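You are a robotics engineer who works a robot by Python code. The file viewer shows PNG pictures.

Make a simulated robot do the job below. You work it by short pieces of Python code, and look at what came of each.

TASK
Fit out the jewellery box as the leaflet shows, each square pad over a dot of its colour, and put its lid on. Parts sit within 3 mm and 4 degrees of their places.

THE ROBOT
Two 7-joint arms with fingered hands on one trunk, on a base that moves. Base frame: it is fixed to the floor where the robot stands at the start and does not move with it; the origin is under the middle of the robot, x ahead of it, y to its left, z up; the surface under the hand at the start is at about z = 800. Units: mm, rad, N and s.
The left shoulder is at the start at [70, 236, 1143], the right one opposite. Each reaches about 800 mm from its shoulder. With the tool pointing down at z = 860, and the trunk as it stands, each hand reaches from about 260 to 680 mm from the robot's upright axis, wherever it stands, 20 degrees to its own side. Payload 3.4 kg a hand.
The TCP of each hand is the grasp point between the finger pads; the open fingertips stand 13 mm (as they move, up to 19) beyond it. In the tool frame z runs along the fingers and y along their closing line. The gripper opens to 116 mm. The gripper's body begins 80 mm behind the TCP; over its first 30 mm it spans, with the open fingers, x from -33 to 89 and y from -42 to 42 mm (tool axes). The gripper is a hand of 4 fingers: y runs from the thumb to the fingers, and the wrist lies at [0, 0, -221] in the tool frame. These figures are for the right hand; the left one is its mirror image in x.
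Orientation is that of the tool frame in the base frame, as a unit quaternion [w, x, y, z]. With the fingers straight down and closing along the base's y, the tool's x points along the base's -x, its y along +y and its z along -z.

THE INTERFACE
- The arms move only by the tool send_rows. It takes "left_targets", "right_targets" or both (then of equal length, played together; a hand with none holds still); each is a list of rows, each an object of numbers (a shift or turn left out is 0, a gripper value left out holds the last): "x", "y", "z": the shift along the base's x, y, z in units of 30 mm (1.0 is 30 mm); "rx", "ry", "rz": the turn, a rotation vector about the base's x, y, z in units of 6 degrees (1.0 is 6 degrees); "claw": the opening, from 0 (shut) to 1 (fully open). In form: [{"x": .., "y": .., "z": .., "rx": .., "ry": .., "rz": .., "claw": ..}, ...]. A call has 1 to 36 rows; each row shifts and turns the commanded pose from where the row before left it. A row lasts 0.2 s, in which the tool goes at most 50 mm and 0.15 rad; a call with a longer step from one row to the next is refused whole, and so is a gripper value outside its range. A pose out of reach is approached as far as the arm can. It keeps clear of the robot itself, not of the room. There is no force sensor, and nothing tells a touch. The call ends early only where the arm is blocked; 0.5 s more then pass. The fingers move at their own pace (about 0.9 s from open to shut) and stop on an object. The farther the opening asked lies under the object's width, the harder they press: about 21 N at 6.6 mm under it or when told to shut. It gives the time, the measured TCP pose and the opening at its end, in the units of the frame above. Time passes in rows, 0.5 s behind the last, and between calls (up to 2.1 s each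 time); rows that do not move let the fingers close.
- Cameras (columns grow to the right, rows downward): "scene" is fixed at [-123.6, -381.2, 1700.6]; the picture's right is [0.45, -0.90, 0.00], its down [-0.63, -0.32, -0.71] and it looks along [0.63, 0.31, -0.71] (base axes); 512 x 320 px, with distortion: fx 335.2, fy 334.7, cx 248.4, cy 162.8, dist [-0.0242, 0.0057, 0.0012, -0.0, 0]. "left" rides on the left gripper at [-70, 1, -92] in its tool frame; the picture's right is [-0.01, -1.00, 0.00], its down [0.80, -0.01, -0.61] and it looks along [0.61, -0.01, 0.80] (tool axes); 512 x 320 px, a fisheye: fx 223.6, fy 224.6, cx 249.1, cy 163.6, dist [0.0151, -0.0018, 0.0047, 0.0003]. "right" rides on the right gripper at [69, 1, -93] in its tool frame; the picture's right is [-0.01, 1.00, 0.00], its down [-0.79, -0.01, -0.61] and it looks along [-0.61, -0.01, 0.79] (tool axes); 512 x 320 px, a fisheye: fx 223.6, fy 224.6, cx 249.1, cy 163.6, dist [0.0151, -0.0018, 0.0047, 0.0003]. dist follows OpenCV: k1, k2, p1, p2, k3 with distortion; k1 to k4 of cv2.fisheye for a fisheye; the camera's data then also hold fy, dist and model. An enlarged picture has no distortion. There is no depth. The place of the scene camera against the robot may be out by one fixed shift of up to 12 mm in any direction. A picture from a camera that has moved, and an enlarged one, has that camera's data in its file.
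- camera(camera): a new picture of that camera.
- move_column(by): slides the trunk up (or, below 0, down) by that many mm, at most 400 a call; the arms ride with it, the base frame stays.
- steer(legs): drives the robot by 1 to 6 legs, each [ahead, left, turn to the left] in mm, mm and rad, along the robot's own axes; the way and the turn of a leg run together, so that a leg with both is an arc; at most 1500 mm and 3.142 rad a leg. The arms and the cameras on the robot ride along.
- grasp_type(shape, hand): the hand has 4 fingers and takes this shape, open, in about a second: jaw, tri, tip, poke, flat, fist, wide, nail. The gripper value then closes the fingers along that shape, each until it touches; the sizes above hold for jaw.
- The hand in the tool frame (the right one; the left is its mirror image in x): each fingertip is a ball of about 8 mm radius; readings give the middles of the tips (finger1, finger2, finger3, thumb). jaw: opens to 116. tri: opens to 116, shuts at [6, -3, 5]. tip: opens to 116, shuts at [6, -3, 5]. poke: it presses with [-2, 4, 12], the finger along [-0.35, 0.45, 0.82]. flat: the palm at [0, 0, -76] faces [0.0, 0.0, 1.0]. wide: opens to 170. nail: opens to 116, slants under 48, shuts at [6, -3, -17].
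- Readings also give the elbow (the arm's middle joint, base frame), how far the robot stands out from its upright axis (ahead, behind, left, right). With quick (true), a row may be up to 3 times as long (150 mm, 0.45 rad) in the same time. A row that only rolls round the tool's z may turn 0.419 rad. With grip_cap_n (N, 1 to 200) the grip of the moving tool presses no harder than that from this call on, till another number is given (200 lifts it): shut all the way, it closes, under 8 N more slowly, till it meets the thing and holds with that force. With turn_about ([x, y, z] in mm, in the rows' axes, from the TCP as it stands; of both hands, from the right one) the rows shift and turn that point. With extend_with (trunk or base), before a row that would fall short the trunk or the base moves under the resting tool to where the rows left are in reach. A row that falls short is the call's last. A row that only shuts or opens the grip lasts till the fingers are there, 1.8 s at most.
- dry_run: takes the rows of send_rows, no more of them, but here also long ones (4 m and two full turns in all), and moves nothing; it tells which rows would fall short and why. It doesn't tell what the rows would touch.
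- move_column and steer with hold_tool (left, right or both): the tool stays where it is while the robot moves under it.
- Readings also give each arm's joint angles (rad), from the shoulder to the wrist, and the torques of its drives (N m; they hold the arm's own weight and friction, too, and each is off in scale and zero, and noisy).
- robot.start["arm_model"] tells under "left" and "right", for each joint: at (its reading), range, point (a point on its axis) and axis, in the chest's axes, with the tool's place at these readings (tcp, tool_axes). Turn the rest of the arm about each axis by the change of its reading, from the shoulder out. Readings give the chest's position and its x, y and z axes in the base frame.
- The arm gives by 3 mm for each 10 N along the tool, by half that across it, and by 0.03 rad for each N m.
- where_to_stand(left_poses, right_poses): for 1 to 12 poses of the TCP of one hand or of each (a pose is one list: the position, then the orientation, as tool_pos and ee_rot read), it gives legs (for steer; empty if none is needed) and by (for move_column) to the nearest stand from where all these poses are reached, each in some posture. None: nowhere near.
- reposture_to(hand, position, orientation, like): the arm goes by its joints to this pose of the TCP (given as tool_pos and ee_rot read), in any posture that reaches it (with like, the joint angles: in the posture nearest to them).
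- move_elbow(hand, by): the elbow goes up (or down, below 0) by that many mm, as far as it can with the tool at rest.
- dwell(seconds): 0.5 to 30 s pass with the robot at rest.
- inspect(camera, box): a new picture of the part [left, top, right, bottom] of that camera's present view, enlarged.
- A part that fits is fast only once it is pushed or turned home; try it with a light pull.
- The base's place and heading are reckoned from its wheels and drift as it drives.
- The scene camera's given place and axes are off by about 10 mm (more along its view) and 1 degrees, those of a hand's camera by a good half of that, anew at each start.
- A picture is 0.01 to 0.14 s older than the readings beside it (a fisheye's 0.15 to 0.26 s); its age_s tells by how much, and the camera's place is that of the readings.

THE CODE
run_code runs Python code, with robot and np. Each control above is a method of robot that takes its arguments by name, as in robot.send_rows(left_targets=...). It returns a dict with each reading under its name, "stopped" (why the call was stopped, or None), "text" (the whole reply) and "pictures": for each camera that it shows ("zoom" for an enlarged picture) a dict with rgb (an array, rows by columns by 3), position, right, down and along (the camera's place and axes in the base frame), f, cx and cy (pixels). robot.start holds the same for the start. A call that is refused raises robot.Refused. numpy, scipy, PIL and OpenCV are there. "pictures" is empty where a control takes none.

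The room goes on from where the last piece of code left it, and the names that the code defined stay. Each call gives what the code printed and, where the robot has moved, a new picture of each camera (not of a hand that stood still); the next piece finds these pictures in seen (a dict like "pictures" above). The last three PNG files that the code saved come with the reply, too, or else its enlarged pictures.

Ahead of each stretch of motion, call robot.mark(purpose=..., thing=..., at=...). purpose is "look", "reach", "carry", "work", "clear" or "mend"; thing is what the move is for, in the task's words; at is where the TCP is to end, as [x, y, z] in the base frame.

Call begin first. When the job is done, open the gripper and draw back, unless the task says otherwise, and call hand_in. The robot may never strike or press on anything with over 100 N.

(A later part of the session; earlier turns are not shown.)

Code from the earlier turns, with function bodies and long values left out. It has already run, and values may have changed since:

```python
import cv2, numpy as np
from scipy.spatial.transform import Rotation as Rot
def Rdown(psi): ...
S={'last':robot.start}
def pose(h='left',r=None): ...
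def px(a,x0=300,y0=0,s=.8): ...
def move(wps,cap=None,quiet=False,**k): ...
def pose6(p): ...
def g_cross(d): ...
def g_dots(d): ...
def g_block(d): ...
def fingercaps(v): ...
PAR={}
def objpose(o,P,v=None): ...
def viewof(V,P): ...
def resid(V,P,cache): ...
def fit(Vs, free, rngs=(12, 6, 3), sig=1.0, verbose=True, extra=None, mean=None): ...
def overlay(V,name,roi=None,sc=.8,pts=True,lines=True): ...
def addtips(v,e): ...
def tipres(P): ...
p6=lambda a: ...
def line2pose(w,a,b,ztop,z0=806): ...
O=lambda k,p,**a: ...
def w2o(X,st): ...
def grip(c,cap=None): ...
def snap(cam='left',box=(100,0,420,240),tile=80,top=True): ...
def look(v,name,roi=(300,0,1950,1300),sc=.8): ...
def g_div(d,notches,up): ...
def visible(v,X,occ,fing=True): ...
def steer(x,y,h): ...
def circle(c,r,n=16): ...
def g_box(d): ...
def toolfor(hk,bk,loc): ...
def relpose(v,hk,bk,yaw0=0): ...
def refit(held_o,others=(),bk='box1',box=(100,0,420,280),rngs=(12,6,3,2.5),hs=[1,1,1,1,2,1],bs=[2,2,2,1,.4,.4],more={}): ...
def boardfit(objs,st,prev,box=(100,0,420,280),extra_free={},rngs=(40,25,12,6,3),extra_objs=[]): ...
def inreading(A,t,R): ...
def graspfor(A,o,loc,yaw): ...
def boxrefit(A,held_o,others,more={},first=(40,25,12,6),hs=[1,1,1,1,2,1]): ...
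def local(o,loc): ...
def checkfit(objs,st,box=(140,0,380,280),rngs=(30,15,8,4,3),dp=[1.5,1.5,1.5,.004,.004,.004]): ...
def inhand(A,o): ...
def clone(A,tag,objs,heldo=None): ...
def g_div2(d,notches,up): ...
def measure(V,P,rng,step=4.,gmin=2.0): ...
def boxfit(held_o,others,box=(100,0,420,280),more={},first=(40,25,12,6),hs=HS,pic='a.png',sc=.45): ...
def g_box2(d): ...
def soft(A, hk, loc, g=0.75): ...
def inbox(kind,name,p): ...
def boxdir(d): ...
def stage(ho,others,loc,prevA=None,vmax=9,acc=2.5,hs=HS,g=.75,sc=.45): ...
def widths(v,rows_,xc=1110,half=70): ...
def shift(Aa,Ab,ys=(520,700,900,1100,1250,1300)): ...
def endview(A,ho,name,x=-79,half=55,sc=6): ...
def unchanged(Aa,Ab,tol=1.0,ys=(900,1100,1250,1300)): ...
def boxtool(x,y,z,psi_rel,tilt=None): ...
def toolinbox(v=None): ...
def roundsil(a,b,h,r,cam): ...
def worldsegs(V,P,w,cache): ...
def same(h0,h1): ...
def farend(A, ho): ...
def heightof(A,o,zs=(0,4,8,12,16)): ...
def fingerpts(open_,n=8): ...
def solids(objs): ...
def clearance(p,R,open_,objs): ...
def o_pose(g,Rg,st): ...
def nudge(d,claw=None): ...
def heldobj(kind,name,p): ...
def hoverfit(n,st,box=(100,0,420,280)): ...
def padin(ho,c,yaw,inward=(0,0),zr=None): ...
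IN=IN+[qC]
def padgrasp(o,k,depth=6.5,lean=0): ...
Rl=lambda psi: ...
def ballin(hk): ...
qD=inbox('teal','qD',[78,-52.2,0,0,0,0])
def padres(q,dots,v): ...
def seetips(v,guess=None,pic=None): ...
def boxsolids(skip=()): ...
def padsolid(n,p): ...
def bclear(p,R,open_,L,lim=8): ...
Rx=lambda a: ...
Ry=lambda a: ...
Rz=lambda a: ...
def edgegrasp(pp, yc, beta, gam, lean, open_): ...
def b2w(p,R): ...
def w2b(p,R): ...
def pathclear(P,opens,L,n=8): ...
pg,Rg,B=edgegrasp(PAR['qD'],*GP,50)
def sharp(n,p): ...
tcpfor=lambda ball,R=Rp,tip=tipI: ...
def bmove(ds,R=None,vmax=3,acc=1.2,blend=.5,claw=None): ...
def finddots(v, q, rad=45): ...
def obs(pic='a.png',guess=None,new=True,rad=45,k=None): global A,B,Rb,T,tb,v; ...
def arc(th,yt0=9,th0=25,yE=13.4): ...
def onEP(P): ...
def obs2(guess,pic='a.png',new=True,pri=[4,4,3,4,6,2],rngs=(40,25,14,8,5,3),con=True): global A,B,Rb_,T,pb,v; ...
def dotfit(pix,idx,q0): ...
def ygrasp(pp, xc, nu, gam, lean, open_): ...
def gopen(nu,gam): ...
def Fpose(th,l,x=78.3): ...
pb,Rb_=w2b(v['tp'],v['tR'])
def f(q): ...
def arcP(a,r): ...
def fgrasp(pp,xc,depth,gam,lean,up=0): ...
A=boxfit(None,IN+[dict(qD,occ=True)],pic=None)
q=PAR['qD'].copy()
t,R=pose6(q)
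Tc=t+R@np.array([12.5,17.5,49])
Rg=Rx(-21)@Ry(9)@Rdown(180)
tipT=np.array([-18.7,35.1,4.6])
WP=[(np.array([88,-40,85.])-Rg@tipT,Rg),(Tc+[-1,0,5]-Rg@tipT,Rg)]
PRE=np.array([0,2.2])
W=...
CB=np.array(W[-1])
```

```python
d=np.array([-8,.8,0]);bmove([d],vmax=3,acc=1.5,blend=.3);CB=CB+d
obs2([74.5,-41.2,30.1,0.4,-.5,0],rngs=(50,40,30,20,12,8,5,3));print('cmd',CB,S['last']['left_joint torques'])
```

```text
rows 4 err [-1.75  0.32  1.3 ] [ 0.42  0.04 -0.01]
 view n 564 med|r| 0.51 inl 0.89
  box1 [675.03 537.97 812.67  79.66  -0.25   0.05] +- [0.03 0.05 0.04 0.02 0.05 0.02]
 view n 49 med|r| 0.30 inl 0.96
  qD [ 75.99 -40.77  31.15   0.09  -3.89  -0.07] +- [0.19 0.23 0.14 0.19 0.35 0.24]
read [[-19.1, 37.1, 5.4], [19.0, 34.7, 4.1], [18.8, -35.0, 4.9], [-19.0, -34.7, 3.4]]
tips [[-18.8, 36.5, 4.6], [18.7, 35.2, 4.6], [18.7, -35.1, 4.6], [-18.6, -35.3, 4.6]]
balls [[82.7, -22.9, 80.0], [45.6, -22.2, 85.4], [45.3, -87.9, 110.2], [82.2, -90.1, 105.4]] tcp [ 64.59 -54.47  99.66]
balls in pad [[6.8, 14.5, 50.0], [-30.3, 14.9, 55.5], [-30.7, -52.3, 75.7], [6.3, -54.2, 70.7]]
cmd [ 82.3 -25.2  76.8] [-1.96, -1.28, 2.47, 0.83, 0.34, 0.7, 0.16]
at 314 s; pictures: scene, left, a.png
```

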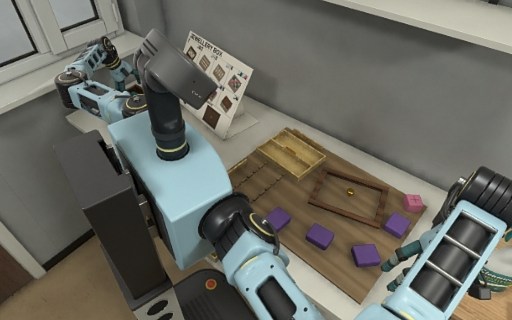

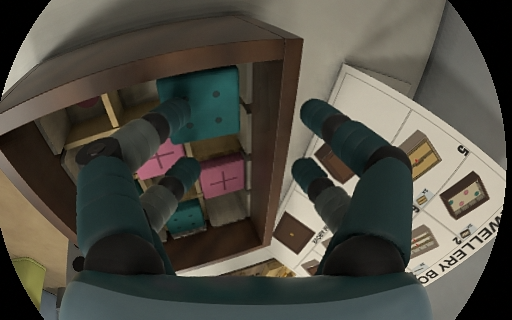

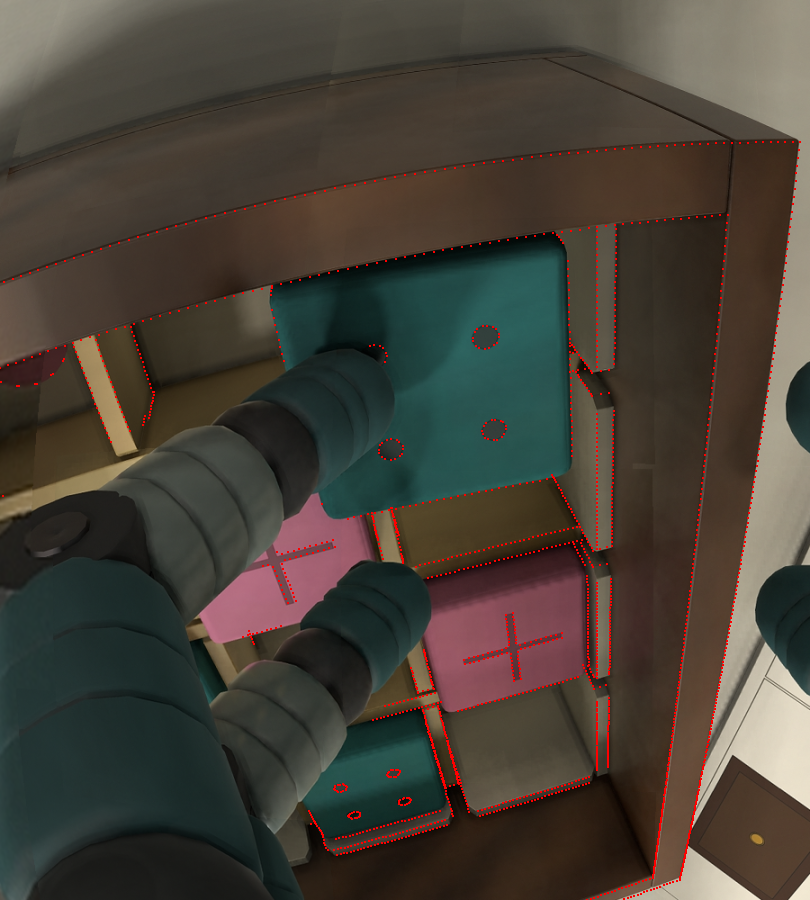

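```python
d=np.array([-7,-.5,0]);bmove([d],vmax=3,acc=1.5,blend=.3);CB=CB+d
obs2([75,-40.8,30.3,0.1,-1,0],rngs=(50,40,30,20,12,8,5,3));print('cmd',CB,S['last']['left_joint torques'])
```

```text
rows 4 err [-0.54  0.18 -0.8 ] [ 0.19 -0.05 -0.22]
 view n 591 med|r| 0.45 inl 0.86
  box1 [674.45 537.3  812.03  79.49  -0.3   -0.02] +- [0.03 0.04 0.03 0.02 0.05 0.02]
 view n 54 med|r| 0.45 inl 0.98
  qD [ 75.32 -41.15  30.08   0.21  -0.33  -0.17] +- [0.17 0.19 0.11 0.17 0.29 0.23]
read [[-19.5, 35.0, 4.7], [19.0, 34.7, 4.1], [18.8, -35.0, 4.9], [-19.0, -34.7, 3.4]]
tips [[-19.0, 34.8, 4.6], [18.7, 35.2, 4.6], [18.7, -35.1, 4.6], [-18.6, -35.3, 4.6]]
balls [[77.1, -24.8, 80.4], [39.8, -22.4, 85.1], [39.4, -88.2, 109.9], [76.3, -90.4, 105.1]] tcp [ 58.72 -54.77  99.36]
balls in pad [[1.9, 16.0, 50.4], [-35.3, 18.5, 55.2], [-35.9, -47.4, 79.6], [1.1, -49.7, 74.7]]
cmd [ 75.3 -25.7  76.8] [-2.47, -1.04, 1.54, 1.59, 0.55, 0.83, 0.22]
at 316 s; pictures: scene, left, a.png
```

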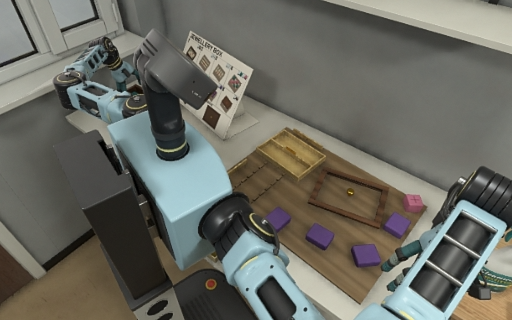

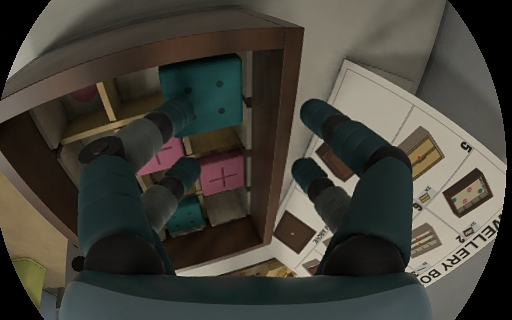

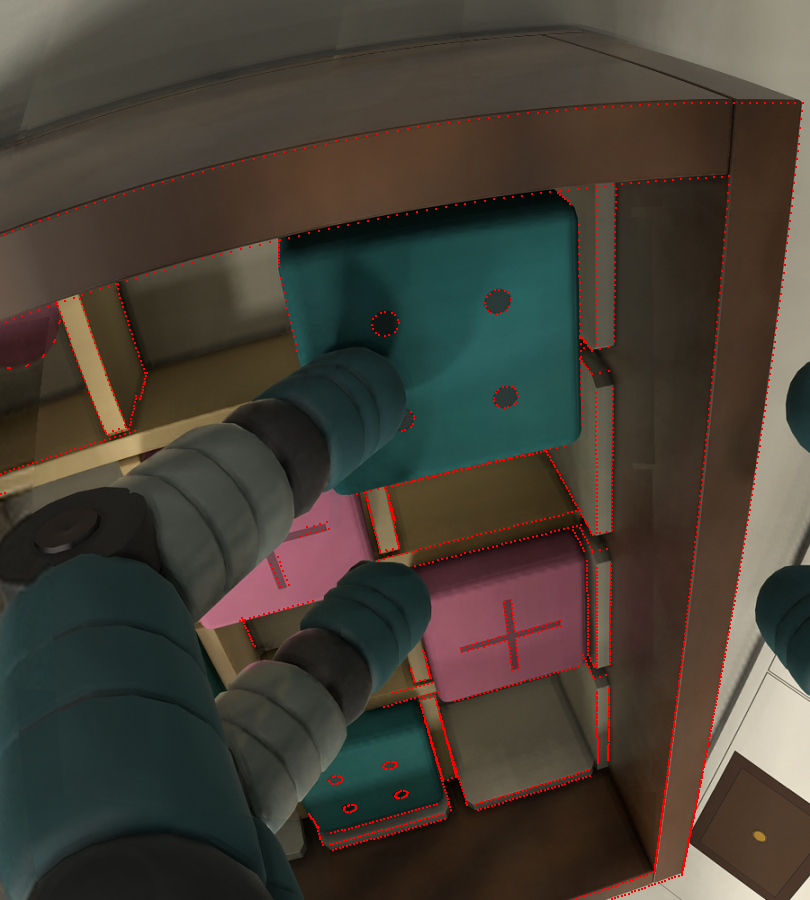

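```python
q=PAR['qD'].copy();q[2]=30;q[4:]=0
GP=(-.5,45,21,9);pg,Rg,Bw=ygrasp(q,*GP,54);Bi=pg+Rg@tipT;print(pg,Bw,Bi)
W=[[76.8,-25.7,82],[76.8,-25.7,90],[Bi[0],Bi[1]+2.5,88],Bi+[0,2.5,10]]
robot.mark(purpose='mend',thing='third teal pad',at=b2w(pg,Rg)[0].tolist())
bmove([np.array(w_)-CB for w_ in W],vmax=8,acc=3,blend=2)
obs2(q,rngs=(40,30,20,12,8,5,3),con=False,pri=[1.5,2,1,2,3,2]);print('want',Bw,'rot err',np.degrees(Rot.from_matrix(Rb_@Rg.T).as_rotvec()))
```

```text
[ 57.05 -34.13  71.05] [ 74.92 -69.51  76.66] [74.69 -3.97 51.5 ]
rows 10 err [ 3.13  0.08 -4.9 ] [-0.79 -0.13  0.21]
 view n 545 med|r| 0.58 inl 0.82
  box1 [674.87 537.81 811.18  79.63  -0.21  -0.04] +- [0.03 0.05 0.03 0.02 0.05 0.02]
 view n 64 med|r| 0.41 inl 1.00
  qD [ 75.98 -41.08  29.75   0.5    2.02  -0.34] +- [0.24 0.08 0.17 0.16 0.12 0.24]
read [[-19.5, 35.0, 4.7], [19.0, 34.7, 4.1], [18.8, -35.0, 4.9], [-19.0, -34.7, 3.4]]
tips [[-18.9, 35.4, 4.6], [18.6, 35.2, 4.6], [18.8, -35.1, 4.6], [-18.7, -35.3, 4.6]]
balls [[76.1, -2.8, 60.5], [39.0, -1.0, 66.0], [38.9, -66.6, 91.2], [75.9, -68.8, 85.9]] tcp [ 58.12 -33.21  80.16]
balls in pad [[0.7, 39.3, 29.4], [-36.4, 41.7, 35.0], [-36.9, -23.0, 62.5], [-0.0, -25.7, 57.1]]
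want [ 74.92 -69.51  76.66] rot err [-0.   -0.2  -0.11]
at 318 s; pictures: scene, left, a.png
```

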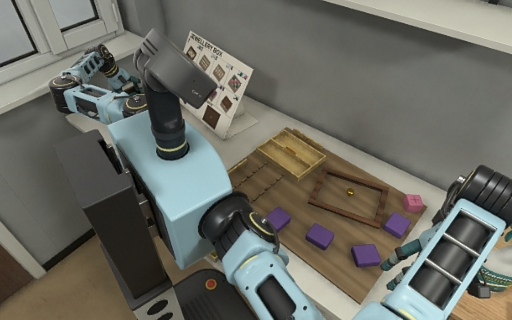

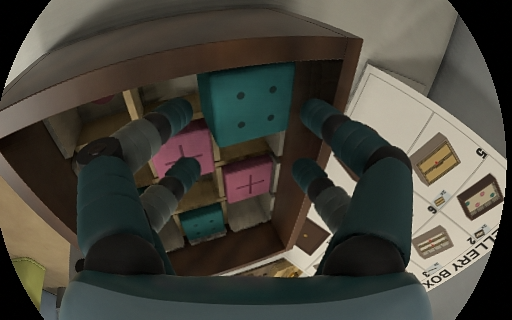

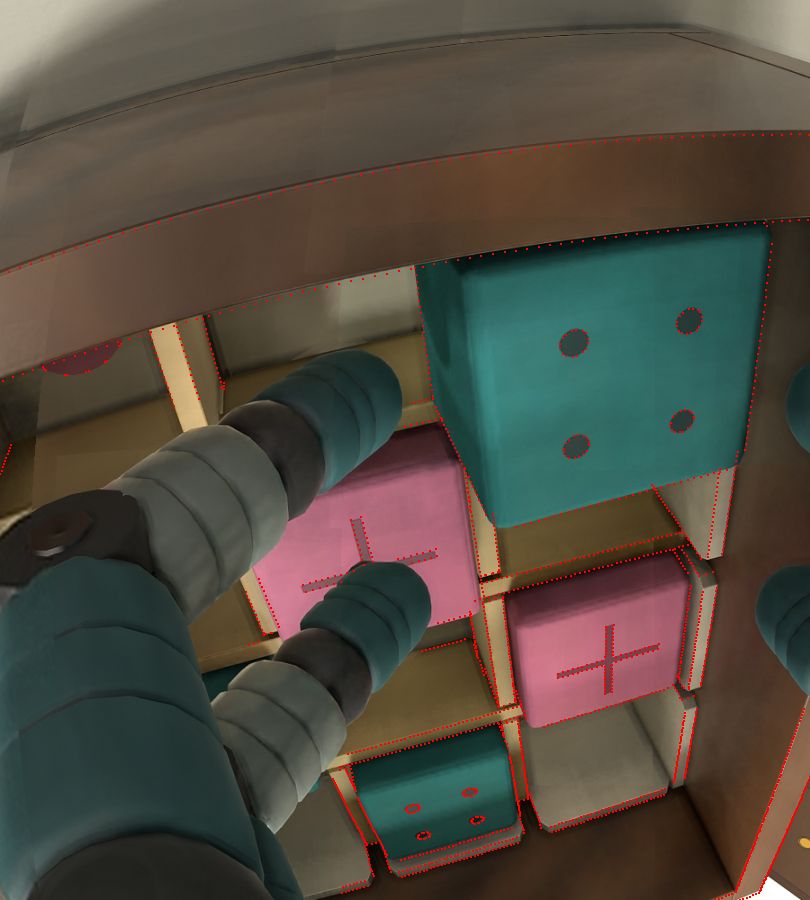

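```python
bmove([[-.3,-.9,-8.6]],vmax=3,acc=1.2,blend=.3)
obs2(PAR['qD'].copy(),rngs=(20,12,8,5,3),con=False,pri=[1.5,2,1,2,3,2])
def edgeinfo():
    t,R=pose6(PAR['qD']);b=R.T@(B[3]-t)-[0,-19.7,38];print('wall ball: gap %.1f normal %.0f'%(np.hypot(b[1],b[2])-11,np.degrees(np.arctan2(b[2],-b[1]))),bclear(pb,Rb_,54.2,boxsolids(),5))
edgeinfo()
```

```text
rows 5 err [-0.43 -0.74  1.8 ] [0. 0. 0.]
 view n 525 med|r| 0.58 inl 0.85
  box1 [675.3  537.47 811.23  79.63  -0.21   0.02] +- [0.02 0.04 0.03 0.02 0.04 0.02]
 view n 64 med|r| 0.40 inl 1.00
  qD [ 75.94 -41.09  29.78   0.51   2.04  -0.47] +- [0.23 0.07 0.16 0.15 0.12 0.22]
read [[-19.5, 35.0, 4.7], [19.0, 34.7, 4.1], [18.8, -35.0, 4.9], [-19.0, -34.7, 3.4]]
tips [[-18.7, 35.4, 4.6], [18.6, 35.2, 4.6], [18.7, -35.1, 4.6], [-18.6, -35.3, 4.6]]
balls [[75.0, -3.0, 53.8], [38.1, -1.1, 59.2], [38.1, -66.7, 84.3], [74.9, -68.9, 79.1]] tcp [ 57.19 -33.3   73.37]
balls in pad [[-0.4, 39.0, 22.6], [-37.3, 41.4, 28.2], [-37.7, -23.3, 55.7], [-0.9, -26.0, 50.3]]
wall ball: gap 2.8 normal 63 {('near-', 'box'): (1.9, 2), ('far-', 'box'): (4.6, 1)}
at 319 s; pictures: scene, left, a.png
```

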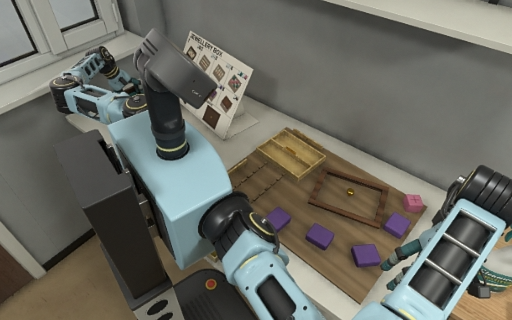

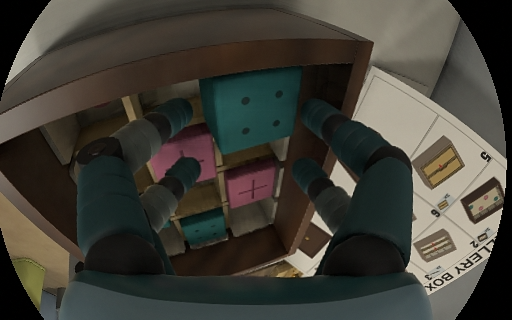

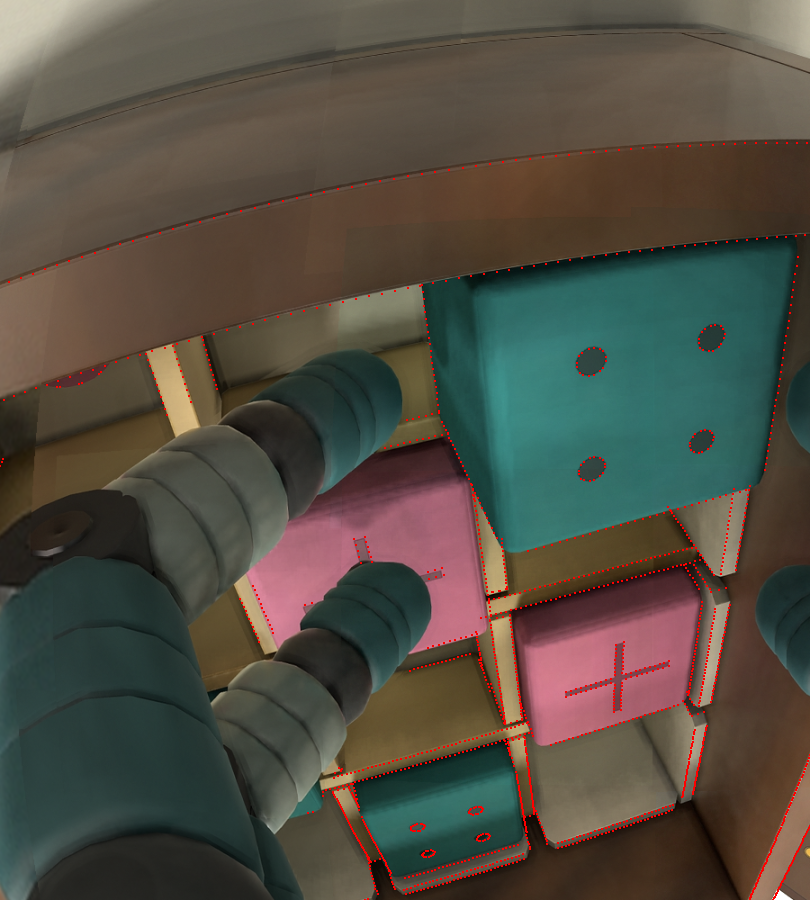

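```python
bmove([[.3,-1.5,-.8],[.4,-1.6,-3.5]],vmax=1.6,acc=.8,blend=.3)
obs2(PAR['qD'].copy(),rngs=(20,12,8,5,3),con=False,pri=[1.5,2,1,2,3,2]);edgeinfo()
```

```text
rows 4 err [-0.65  2.49  0.2 ] [-0.11 -0.08  0.06]
 view n 513 med|r| 0.57 inl 0.88
  box1 [675.47 540.07 811.68  79.66  -0.3    0.11] +- [0.02 0.04 0.03 0.02 0.04 0.02]
 view n 62 med|r| 0.45 inl 1.00
  qD [ 75.96 -40.75  29.67   0.98   2.68  -0.36] +- [0.22 0.07 0.15 0.15 0.12 0.21]
read [[-19.5, 35.0, 4.7], [19.0, 34.7, 4.1], [18.8, -35.0, 4.9], [-19.0, -34.7, 3.4]]
tips [[-18.7, 35.4, 4.6], [18.6, 35.2, 4.6], [18.8, -35.1, 4.6], [-18.6, -35.2, 4.6]]
balls [[75.0, -3.9, 50.1], [38.1, -2.0, 55.4], [38.0, -67.6, 80.6], [74.9, -69.8, 75.4]] tcp [ 57.21 -34.26  69.65]
balls in pad [[-0.2, 37.8, 18.7], [-37.1, 40.5, 24.1], [-38.1, -23.8, 52.4], [-1.2, -26.8, 47.0]]
wall ball: gap 0.5 normal 52 {('near-', 'box'): (0.6, 3), ('far-', 'box'): (3.3, 2)}
at 320 s; pictures: scene, left, a.png
```

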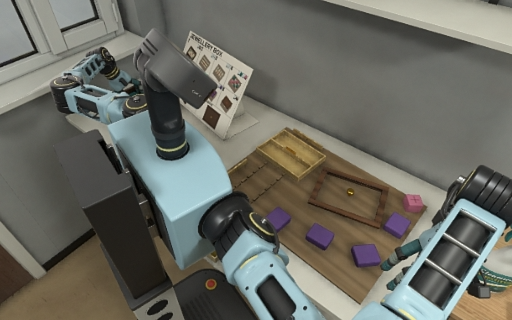

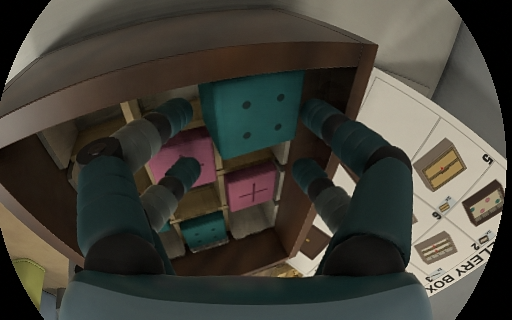

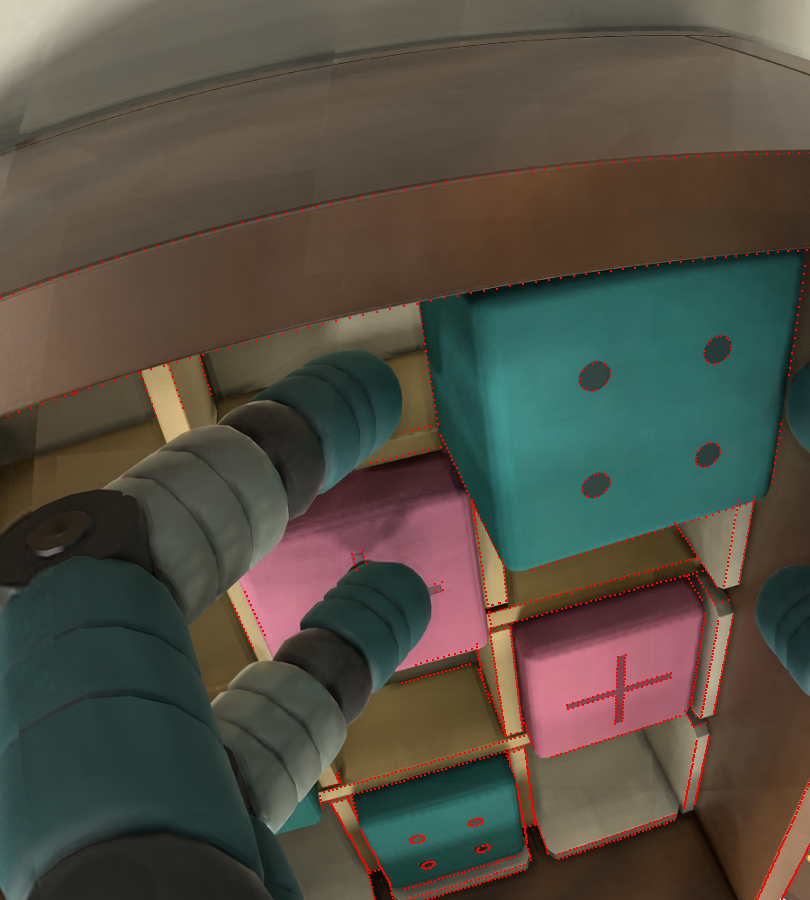

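```python
p,R=pose();move([(p+[0,0,1.4],R,39/116)],vmax=.4,acc=.4,cap=7.5,quiet=True)
S['last']=robot.dwell(seconds=.6)
obs2([76,-37.5,30,1,1,0],rngs=(40,30,20,12,8,5,3),con=False,pri=[1.5,3,2,3,4,2]);edgeinfo()
```

```text
rows 4 err [-1.8 -2.1  0.2] [ 0.03 -0.01 -0.16]
 view n 484 med|r| 0.62 inl 0.89
  box1 [673.7  538.49 813.63  79.51  -0.42   0.08] +- [0.03 0.04 0.03 0.02 0.05 0.02]
 view n 16 med|r| 1.04 inl 0.62
  qD [ 74.25 -43.33  28.28   1.41  -4.2   -1.  ] +- [0.56 0.33 0.3  0.49 0.56 0.76]
read [[-19.0, 26.9, 3.7], [19.5, 26.9, 5.0], [18.9, -26.6, 4.9], [-18.0, -26.3, 5.3]]
tips [[-18.6, 27.2, 4.6], [18.3, 27.5, 4.6], [18.6, -27.5, 4.6], [-18.9, -27.3, 4.6]]
balls [[74.4, -11.8, 52.8], [38.0, -9.5, 57.9], [37.7, -60.9, 77.6], [74.7, -62.7, 72.2]] tcp [ 56.76 -34.53  69.4 ]
balls in pad [[1.4, 29.7, 26.8], [-34.9, 32.4, 32.7], [-36.1, -20.3, 48.6], [0.8, -22.5, 42.4]]
wall ball: gap -5.8 normal 57 {('near-', 'box'): (0.2, 3), ('far-', 'box'): (2.9, 2)}
at 322 s; pictures: scene, left, a.png
```

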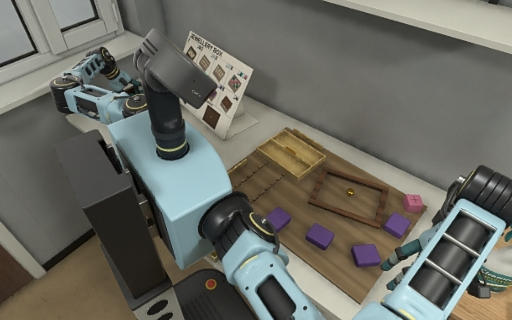

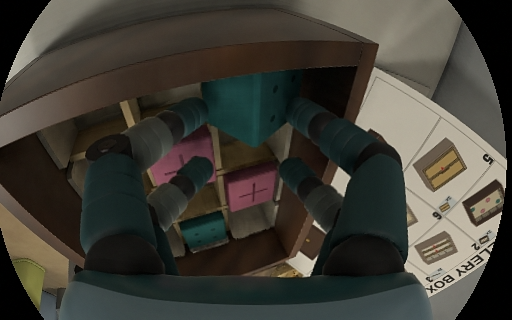

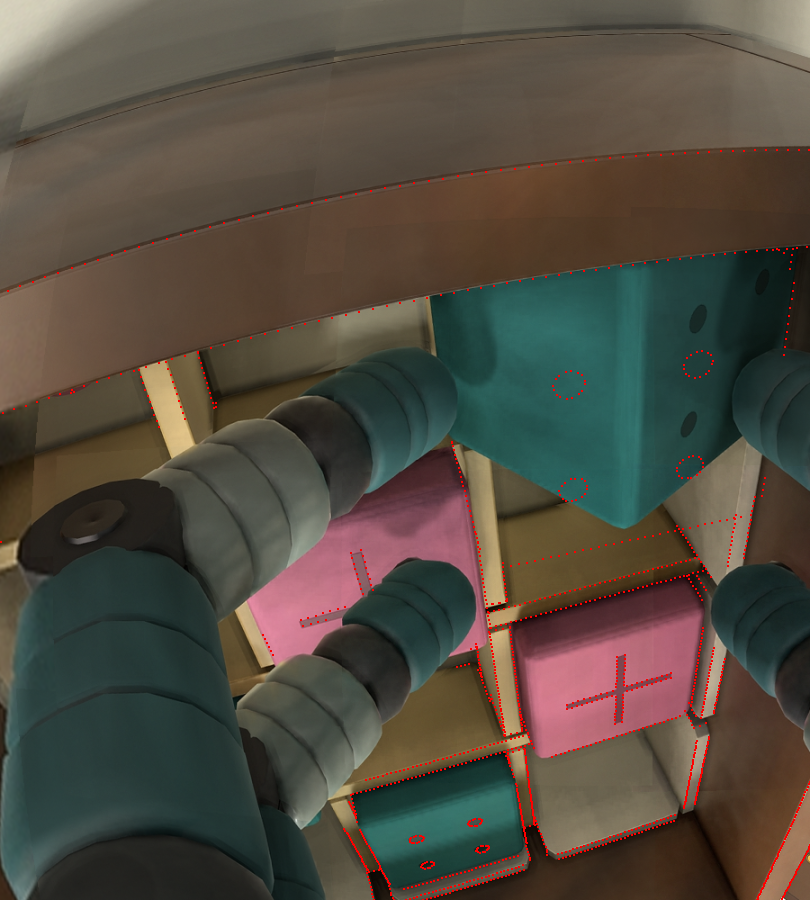

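```python
A=boxfit(None,IN+[dict(qD,occ=True)],pic=None);v=A['v']
q=dotfit(px([[698,318.5],[688.5,423.5],[762.5,281]],450,230,.9),[(1,1),(-1,1),(1,-1)],np.array([78,-38,24,0,31,0.]))
obs2(q,new=False,rngs=(12,8,5,3),con=True,pri=[1,3,3,2,4,2])
t,R=pose6(PAR['qD'])
for c in [(0,22.7,0),(0,-22.7,0),(0,22.7,41),(0,-22.7,41)]: print(c,t+R@np.array(c))
print(R.T@(np.array([77.7,-28.9,30])-t),R.T@(np.array([77.7,-75.5,43.9])-t))
```

```text
view n 482 med|r| 0.62 inl 0.89
  box1 [673.69 538.48 813.62  79.52  -0.43   0.08] +- [0.03 0.04 0.03 0.02 0.04 0.02]
[ 77.37 -38.78  24.4    0.15  29.59  -0.21] [-0.18 -0.1   0.22 -0.08 -0.08  0.18  0.1  -0.19]
 view n 45 med|r| 0.31 inl 1.00
  qD [ 77.48 -38.24  24.58  -0.3   30.18  -0.16] +- [0.17 0.09 0.13 0.26 0.15 0.24]
read [[-19.0, 26.9, 3.7], [19.5, 26.9, 5.0], [18.9, -26.6, 4.9], [-18.0, -26.3, 5.3]]
tips [[-18.6, 27.2, 4.6], [18.3, 27.5, 4.6], [18.6, -27.6, 4.6], [-18.9, -27.3, 4.6]]
balls [[74.4, -11.8, 52.8], [38.0, -9.5, 58.0], [37.7, -60.9, 77.6], [74.7, -62.7, 72.2]] tcp [ 56.76 -34.56  69.4 ]
balls in pad [[-3.1, 37.1, 11.1], [-39.5, 41.5, 14.6], [-39.5, 6.9, 57.4], [-2.5, 2.8, 53.5]]
(0, 22.7, 0) [ 77.55 -18.61  36.  ]
(0, -22.7, 0) [ 77.41 -57.86  13.17]
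(0, 22.7, 41) [ 77.34 -39.23  71.44]
(0, -22.7, 41) [ 77.2  -78.47  48.61]
[ 0.19 10.79 -0.01] [  0.47 -22.5   35.43]
at 322 s; pictures: a.png
```

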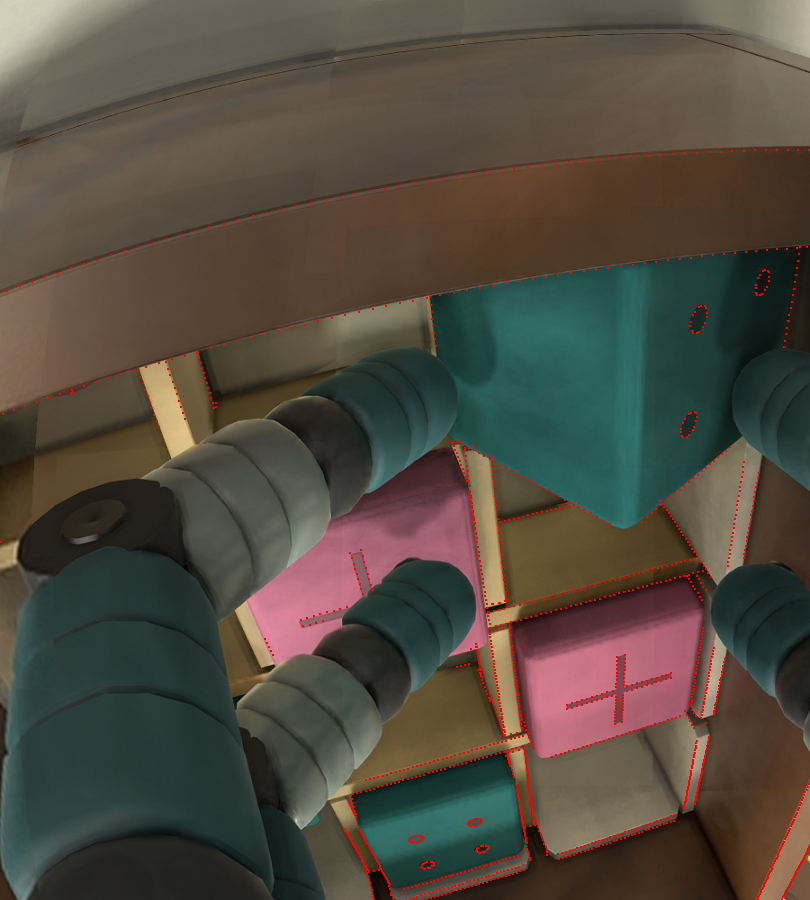

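```python
q=PAR['qD'].copy();t,R=pose6(q);Tc=t+R@np.array([12,16.5,49]);print(Tc)
Rt=Rx(-21)@Ry(2)@Rdown(180);tipW=np.array([-18.9,-27.4,4.6])
WP=[(Tc+[-1,-1,5.5]-Rt@tipW,Rt)]
print(pathclear([w2b(*pose())]+WP,[39]*2,boxsolids()+padsolid('pad',q),10),bclear(Tc-Rt@tipW,Rt,39,boxsolids()+padsolid('pad',q)))
print(bclear(np.array([89.5,-27,79])-Rt@tipW,Rt,39,boxsolids()+padsolid('pad',[77.5,-39.7,30,0,0,0])))
robot.mark(purpose='mend',thing='third teal pad',at=b2w(Tc-Rt@tipW,Rt)[0].tolist())
move([b2w(*w_) for w_ in WP],vmax=8,acc=3,blend=2,quiet=True,cap=40)
obs2(q,rngs=(20,12,8,5,3),con=True,pri=[.7,2,2,1,3,1])
```

```text
[ 89.28 -48.67  75.27]
{('near-', 'box'): (5.3, 4), ('near-', 'pad'): (4.7, 0), ('near+', 'pad'): (6.6, 0), ('near+', 'box'): (5.0, 10), ('far-', 'pad'): (7.8, 0)} {('near-', 'box'): (6.9, 3), ('near+', 'box'): (3.4, 12), ('near-', 'pad'): (0.1, 0), ('far-', 'pad'): (2.6, 0)}
{('near-', 'box'): (7.0, 2), ('near+', 'box'): (3.6, 10), ('near-', 'pad'): (0.1, 0), ('far-', 'pad'): (2.8, 0)}
rows 5 err [-0.04 -1.14 -0.35] [ 0.04  0.04 -0.13]
 view n 525 med|r| 0.59 inl 0.86
  box1 [673.37 537.91 813.13  79.65  -0.53   0.03] +- [0.03 0.05 0.04 0.02 0.05 0.02]
 view n 41 med|r| 0.41 inl 1.00
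  qD [ 77.36 -38.41  24.43  -0.27  30.41  -0.02] +- [0.17 0.11 0.15 0.34 0.23 0.3 ]
read [[-19.0, 26.9, 3.7], [19.5, 26.9, 5.0], [19.0, -26.8, 3.5], [-18.0, -26.3, 5.3]]
tips [[-18.6, 27.2, 4.6], [18.3, 27.6, 4.6], [18.7, -27.7, 4.6], [-18.9, -27.3, 4.6]]
balls [[87.6, 0.6, 61.3], [50.7, 1.5, 62.4], [50.1, -50.1, 82.1], [87.6, -50.4, 80.7]] tcp [ 69.06 -22.89  75.89]
balls in pad [[10.1, 52.3, 12.0], [-26.8, 53.6, 12.6], [-27.2, 19.0, 55.7], [10.3, 18.2, 54.6]]
at 324 s; pictures: scene, left, a.png
```

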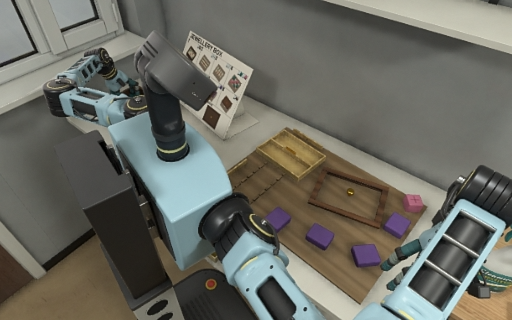

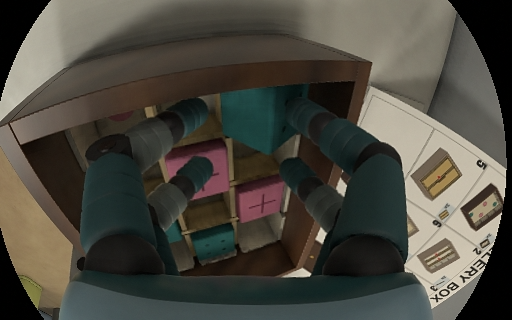

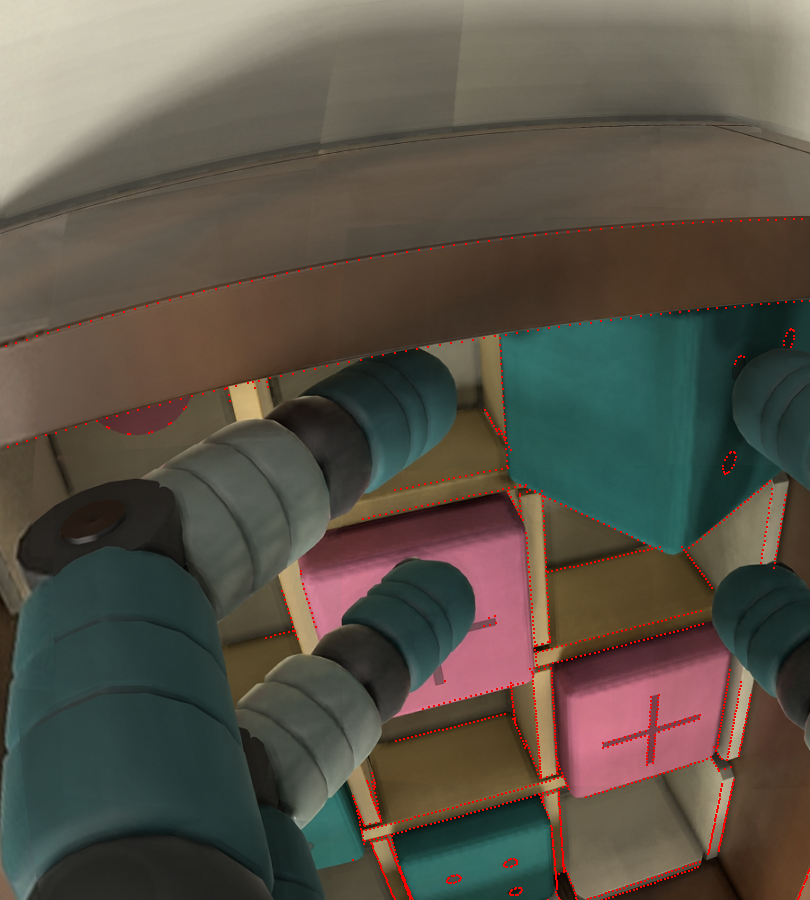

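```python
CB=B[3].copy();PRE=np.array([0,2.0])
W=[[89.3,*(arc(30.3,16.5,30.3,10.9)+[0,1.5])]]+[[89.3,*(arc(th,16.5,30.3,10.9)-PRE)] for th in (30.3,22,14,7,.01)]+[[89.3,-25.5,77]]
print(np.round(W,1))
bmove([np.array(w_)-CB for w_ in W],vmax=4,acc=1.5,blend=.6);CB=np.array(W[-1])
def obs3(guess,**k):
    obs2(guess,**k);overlay(A,'a.png',roi=(650,230,1550,1230),sc=.8);print('cmd',CB,S['last']['left_joint torques'])
obs3([77.5,-39.8,30.1,0,-.3,0],rngs=(40,30,20,12,8,5,3))
```

```text
[[ 89.3 -48.8  76.6]
 [ 89.3 -48.8  73.1]
 [ 89.3 -43.1  75.1]
 [ 89.3 -37.5  76.3]
 [ 89.3 -32.5  76.9]
 [ 89.3 -27.5  77. ]
 [ 89.3 -25.5  77. ]]
rows 10 err [ 1.98  1.87 -0.3 ] [0. 0. 0.]
 view n 499 med|r| 0.57 inl 0.84
  box1 [674.46 538.57 813.01  79.6   -0.22   0.08] +- [0.03 0.07 0.06 0.02 0.05 0.02]
 view n 30 med|r| 0.31 inl 1.00
  qD [ 77.74 -40.05  29.85  -0.02   0.59   0.03] +- [0.19 0.12 0.15 0.37 0.23 0.28]
read [[-19.0, 26.9, 3.7], [19.5, 26.9, 5.0], [19.0, -26.8, 3.5], [-19.0, -28.4, 5.3]]
tips [[-18.7, 27.3, 4.6], [18.3, 27.6, 4.6], [18.4, -27.7, 4.6], [-18.8, -27.9, 4.6]]
balls [[90.7, 25.3, 57.6], [53.7, 26.2, 58.6], [53.3, -25.4, 78.6], [90.6, -26.2, 77.5]] tcp [72.03  1.83 72.3 ]
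balls in pad [[12.9, 65.7, 27.0], [-24.1, 66.5, 28.1], [-24.4, 15.2, 48.6], [12.8, 14.4, 47.5]]
cmd [ 89.3 -25.5  77. ] [-3.07, -0.3, 5.53, -0.51, 0.04, -0.17, -0.02]
at 327 s; pictures: scene, left, a.png
```

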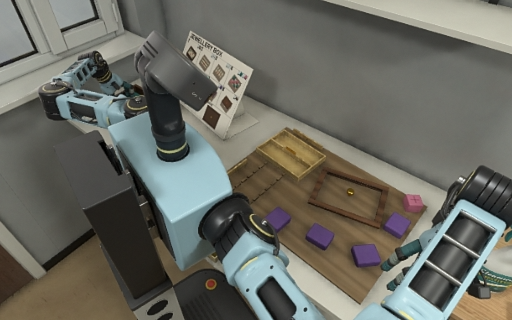

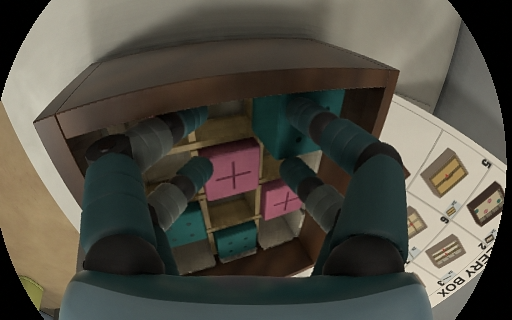

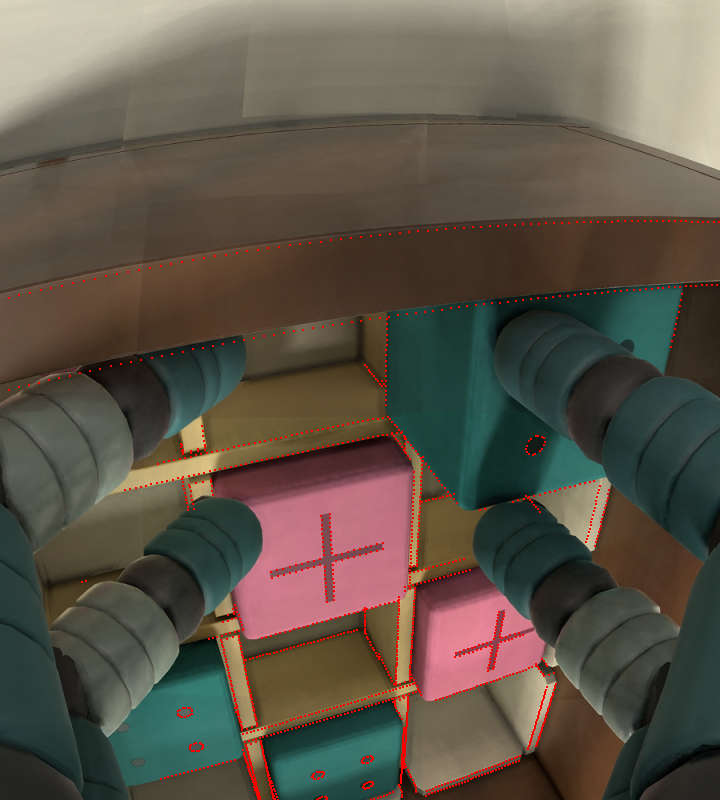

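```python
bmove([[0,1.2,-.3],[-4.5,1.5,-.3]],vmax=1.5,acc=.8,blend=.3);CB=CB+[-4.5,1.5,-.3]
obs3([75,-40,30.1,0,-.5,0],rngs=(50,40,30,20,12,8,5,3))
```

```text
rows 5 err [-0.61  0.56  0.2 ] [ 0.16 -0.02  0.03]
 view n 502 med|r| 0.61 inl 0.84
  box1 [673.81 538.31 812.76  79.57  -0.24  -0.09] +- [0.03 0.07 0.06 0.02 0.05 0.02]
 view n 32 med|r| 0.33 inl 0.94
  qD [ 75.42 -39.35  29.95   0.63   0.18   0.09] +- [0.19 0.11 0.15 0.37 0.23 0.29]
read [[-19.0, 26.9, 3.7], [19.5, 26.9, 5.0], [19.0, -26.8, 3.5], [-19.0, -28.4, 5.3]]
tips [[-18.5, 27.2, 4.6], [18.3, 27.6, 4.6], [17.8, -27.8, 4.6], [-18.9, -28.2, 4.6]]
balls [[87.0, 26.9, 57.5], [50.2, 27.8, 58.6], [50.5, -23.8, 78.6], [87.2, -24.8, 77.5]] tcp [68.55  3.47 72.25]
balls in pad [[12.3, 66.2, 27.4], [-24.5, 67.5, 28.4], [-24.8, 15.9, 48.5], [11.9, 14.6, 47.5]]
cmd [ 84.8 -24.   76.7] [-3.72, 0.24, 5.74, 0.32, 0.18, 0.03, 0.01]
at 328 s; pictures: scene, left, a.png
```

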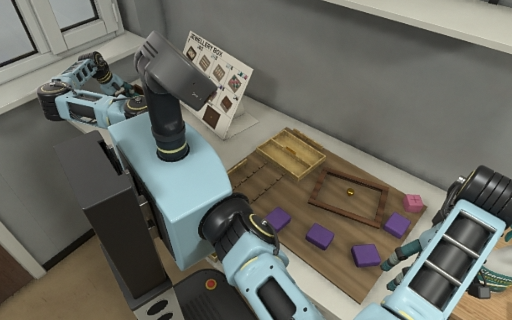

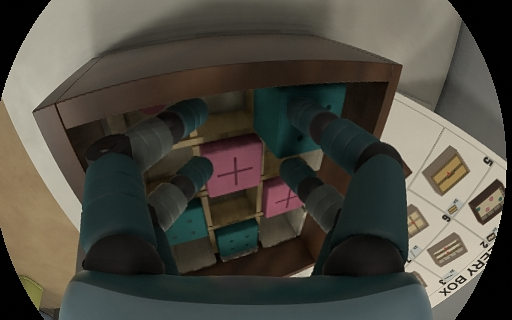

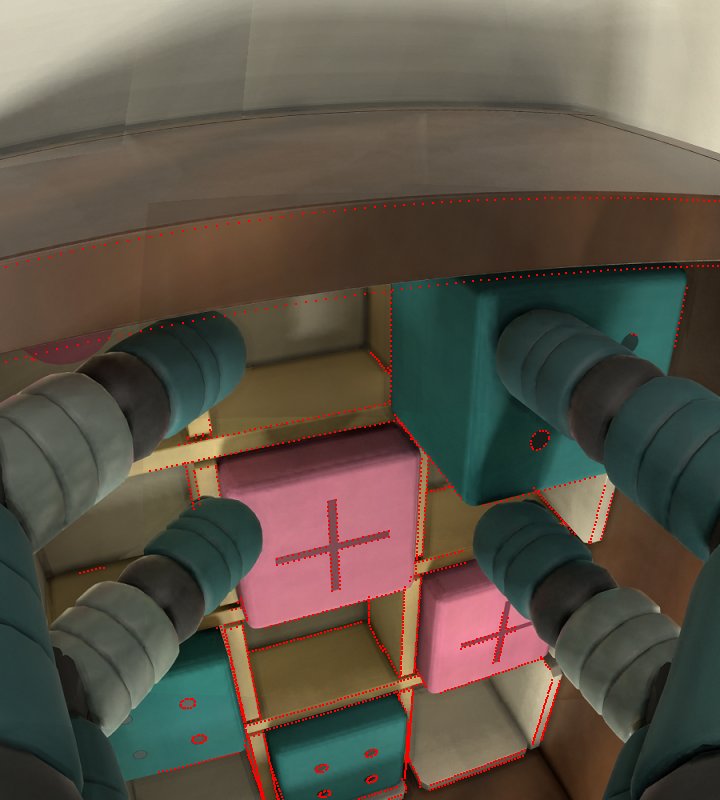

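```python
bmove([[-3,1.4,0]],vmax=1.3,acc=.8,blend=.3);CB=CB+[-3,1.4,0]
obs3([73,-38.6,30,0.6,0,0],rngs=(40,30,20,12,8,5,3))
```

```text
rows 4 err [-0.38 -0.7  -0.2 ] [0. 0. 0.]
 view n 515 med|r| 0.63 inl 0.81
  box1 [674.7  538.   812.21  79.54  -0.31  -0.04] +- [0.03 0.05 0.04 0.02 0.04 0.02]
 view n 36 med|r| 0.30 inl 0.94
  qD [ 72.96 -37.75  30.07   3.56  -0.1    0.09] +- [0.17 0.1  0.14 0.3  0.24 0.27]
read [[-19.0, 26.9, 3.7], [19.5, 26.9, 5.0], [19.0, -26.8, 3.5], [-19.0, -28.4, 5.3]]
tips [[-18.7, 27.3, 4.6], [18.3, 27.6, 4.6], [17.3, -27.8, 4.6], [-18.7, -27.8, 4.6]]
balls [[83.5, 29.5, 58.0], [46.5, 30.3, 59.0], [47.3, -21.3, 78.9], [83.3, -21.9, 77.8]] tcp [64.87  5.99 72.67]
balls in pad [[14.6, 66.4, 28.0], [-22.2, 69.5, 29.1], [-24.6, 17.9, 48.8], [11.2, 15.1, 47.8]]
cmd [ 81.8 -22.6  76.7] [-3.9, 0.46, 5.67, 0.24, 0.13, 0.01, 0.02]
at 330 s; pictures: scene, a.png
```

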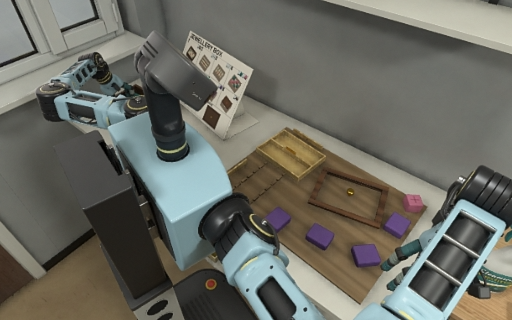

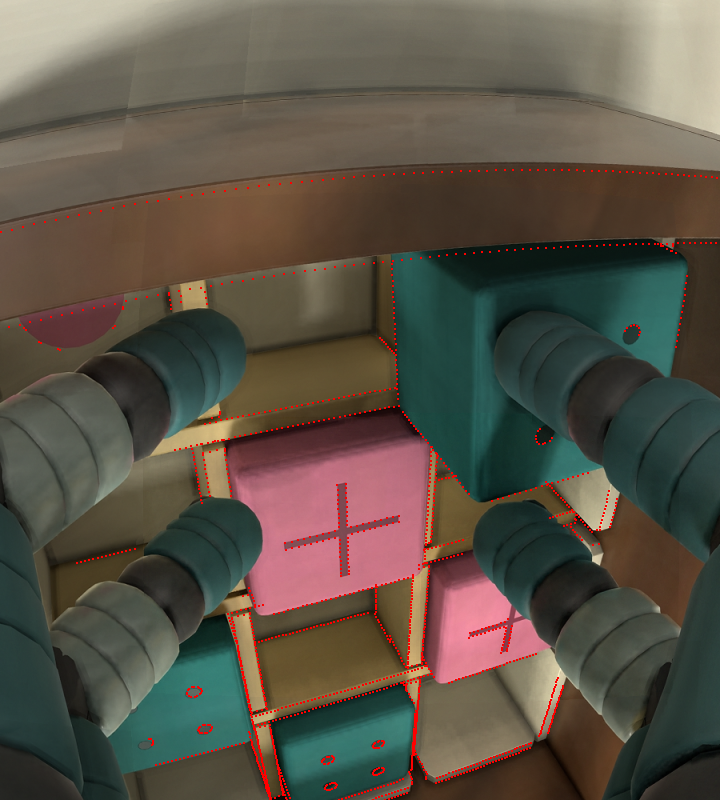

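```python
q=PAR['qD'].copy();q[2]=30;q[4:]=0
def rgrasp(pp,xc,nu,gam,lean,open_,gap=0):
    t,R=pose6(pp);Rl=Rx(-gam)@Ry(lean)@Rdown(180)
    Bw=np.array([xc,-19.7-(11+gap)*np.cos(np.radians(nu)),38+(11+gap)*np.sin(np.radians(nu))])
    return t+R@(Bw-Rl@np.array([-18.7,-(open_/2+8.1),4.6])),R@Rl,t+R@Bw
O4=52
pg,Rg,Bw=rgrasp(q,0,22,18,9,O4,.8);Lq=boxsolids()+padsolid('pad',q);print(Bw,bclear(pg,Rg,O4,Lq))
for th,l in [(-18,5),(-21,6)]:
    pp,sl,zo=Fpose(th,l);p_,R_,b_=rgrasp(pp,0,20,15,9,46.5);print(th,round(sl,1),round(zo,1),b_,bclear(p_,R_,[46.5,40],boxsolids()),bclear(p_,R_,55,boxsolids()))
p0,R0=w2b(*pose());off=CB-B[3]
WP=[(p0+[0,0,9],R0),(pg+[0,3,17],Rg),(pg+[0,1.5,8],Rg)]
print(off,pathclear(WP,[39,O4,O4],Lq,12))
```

```text
[ 74.86 -68.33  72.42] {('near-', 'box'): (0.9, 4), ('far-', 'box'): (1.3, 2), ('far+', 'qB'): (7.8, 0), ('near-', 'pad'): (0.7, 0), ('near+', 'pad'): (3.4, 0)}
-18 1.9 39.3 [ 78.3  -68.63  81.26] {('near-', 'box'): (2.9, 0), ('near+', 'box'): (5.9, 16), ('far+', 'qB'): (4.6, 0)} {('near-', 'box'): (-0.7, 0), ('far-', 'box'): (2.8, 0), ('near+', 'box'): (5.8, 16), ('far+', 'qB'): (0.5, 0)}
-21 2.1 40.7 [ 78.3  -66.35  82.29] {('near-', 'box'): (5.1, 0), ('near+', 'box'): (5.3, 17), ('far+', 'qB'): (2.9, 0)} {('near-', 'box'): (1.7, 0), ('far-', 'box'): (5.6, 0), ('near+', 'box'): (5.2, 17), ('far+', 'qB'): (-1.5, 0)}
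[-1.5  -0.68 -1.1 ] {('near+', 'box'): (6.7, 11), ('far+', 'box'): (7.0, 11), ('near-', 'pad'): (4.6, 0), ('near-', 'box'): (3.6, 2), ('near+', 'pad'): (4.9, 0), ('far-', 'box'): (4.2, 0)}
at 330 s; pictures: none, as the robot has not moved
```

```python
pg,Rg,Bw=rgrasp(q,0,22,18,11,O4,.8)
WP=[(p0+[0,0,10],R0,39/116),(pg+[0,3,18]-off,Rg,O4/116),(pg+[0,1.3,8]-off,Rg,O4/116)]
robot.mark(purpose='mend',thing='third teal pad',at=b2w(pg,Rg)[0].tolist())
move([(*b2w(*w_[:2]),w_[2]) for w_ in WP],vmax=8,acc=3,blend=2,quiet=True)
obs3(q,rngs=(30,20,12,8,5,3),con=False,pri=[1.5,2,1,2,3,2]);edgeinfo();print('want',Bw,np.degrees(Rot.from_matrix(Rb_@Rg.T).as_rotvec()))
```

```text
rows 10 err [ 1.99  1.18 -1.1 ] [-0.24  0.13 -0.11]
 view n 549 med|r| 0.54 inl 0.88
  box1 [675.93 539.95 810.87  79.55  -0.41  -0.14] +- [0.02 0.04 0.03 0.02 0.04 0.02]
 view n 66 med|r| 0.46 inl 1.00
  qD [ 72.81 -37.35  30.02   4.19   0.32  -0.4 ] +- [0.23 0.07 0.16 0.14 0.12 0.22]
read [[-18.6, 33.6, 4.0], [19.1, 33.0, 5.5], [19.7, -33.6, 4.0], [-18.4, -34.1, 4.2]]
tips [[-18.6, 33.7, 4.6], [18.4, 33.6, 4.6], [18.8, -33.9, 4.6], [-18.7, -33.9, 4.6]]
balls [[71.7, -3.0, 60.7], [35.4, -3.2, 67.7], [39.0, -67.3, 88.3], [75.8, -67.3, 81.3]] tcp [ 56.27 -33.62  78.76]
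balls in pad [[1.7, 34.5, 30.4], [-34.5, 37.0, 37.7], [-35.5, -27.1, 58.7], [1.1, -29.8, 51.5]]
cmd [ 81.8 -22.6  76.7] [-1.45, -0.02, 5.69, -0.64, 0.25, -0.21, -0.03]
wall ball: gap 5.8 normal 53 {('near-', 'box'): (2.4, 1), ('far-', 'box'): (3.3, 0)}
want [ 74.86 -68.33  72.42] [ 0.19  0.36 -0.12]
at 332 s; pictures: scene, left, a.png
```

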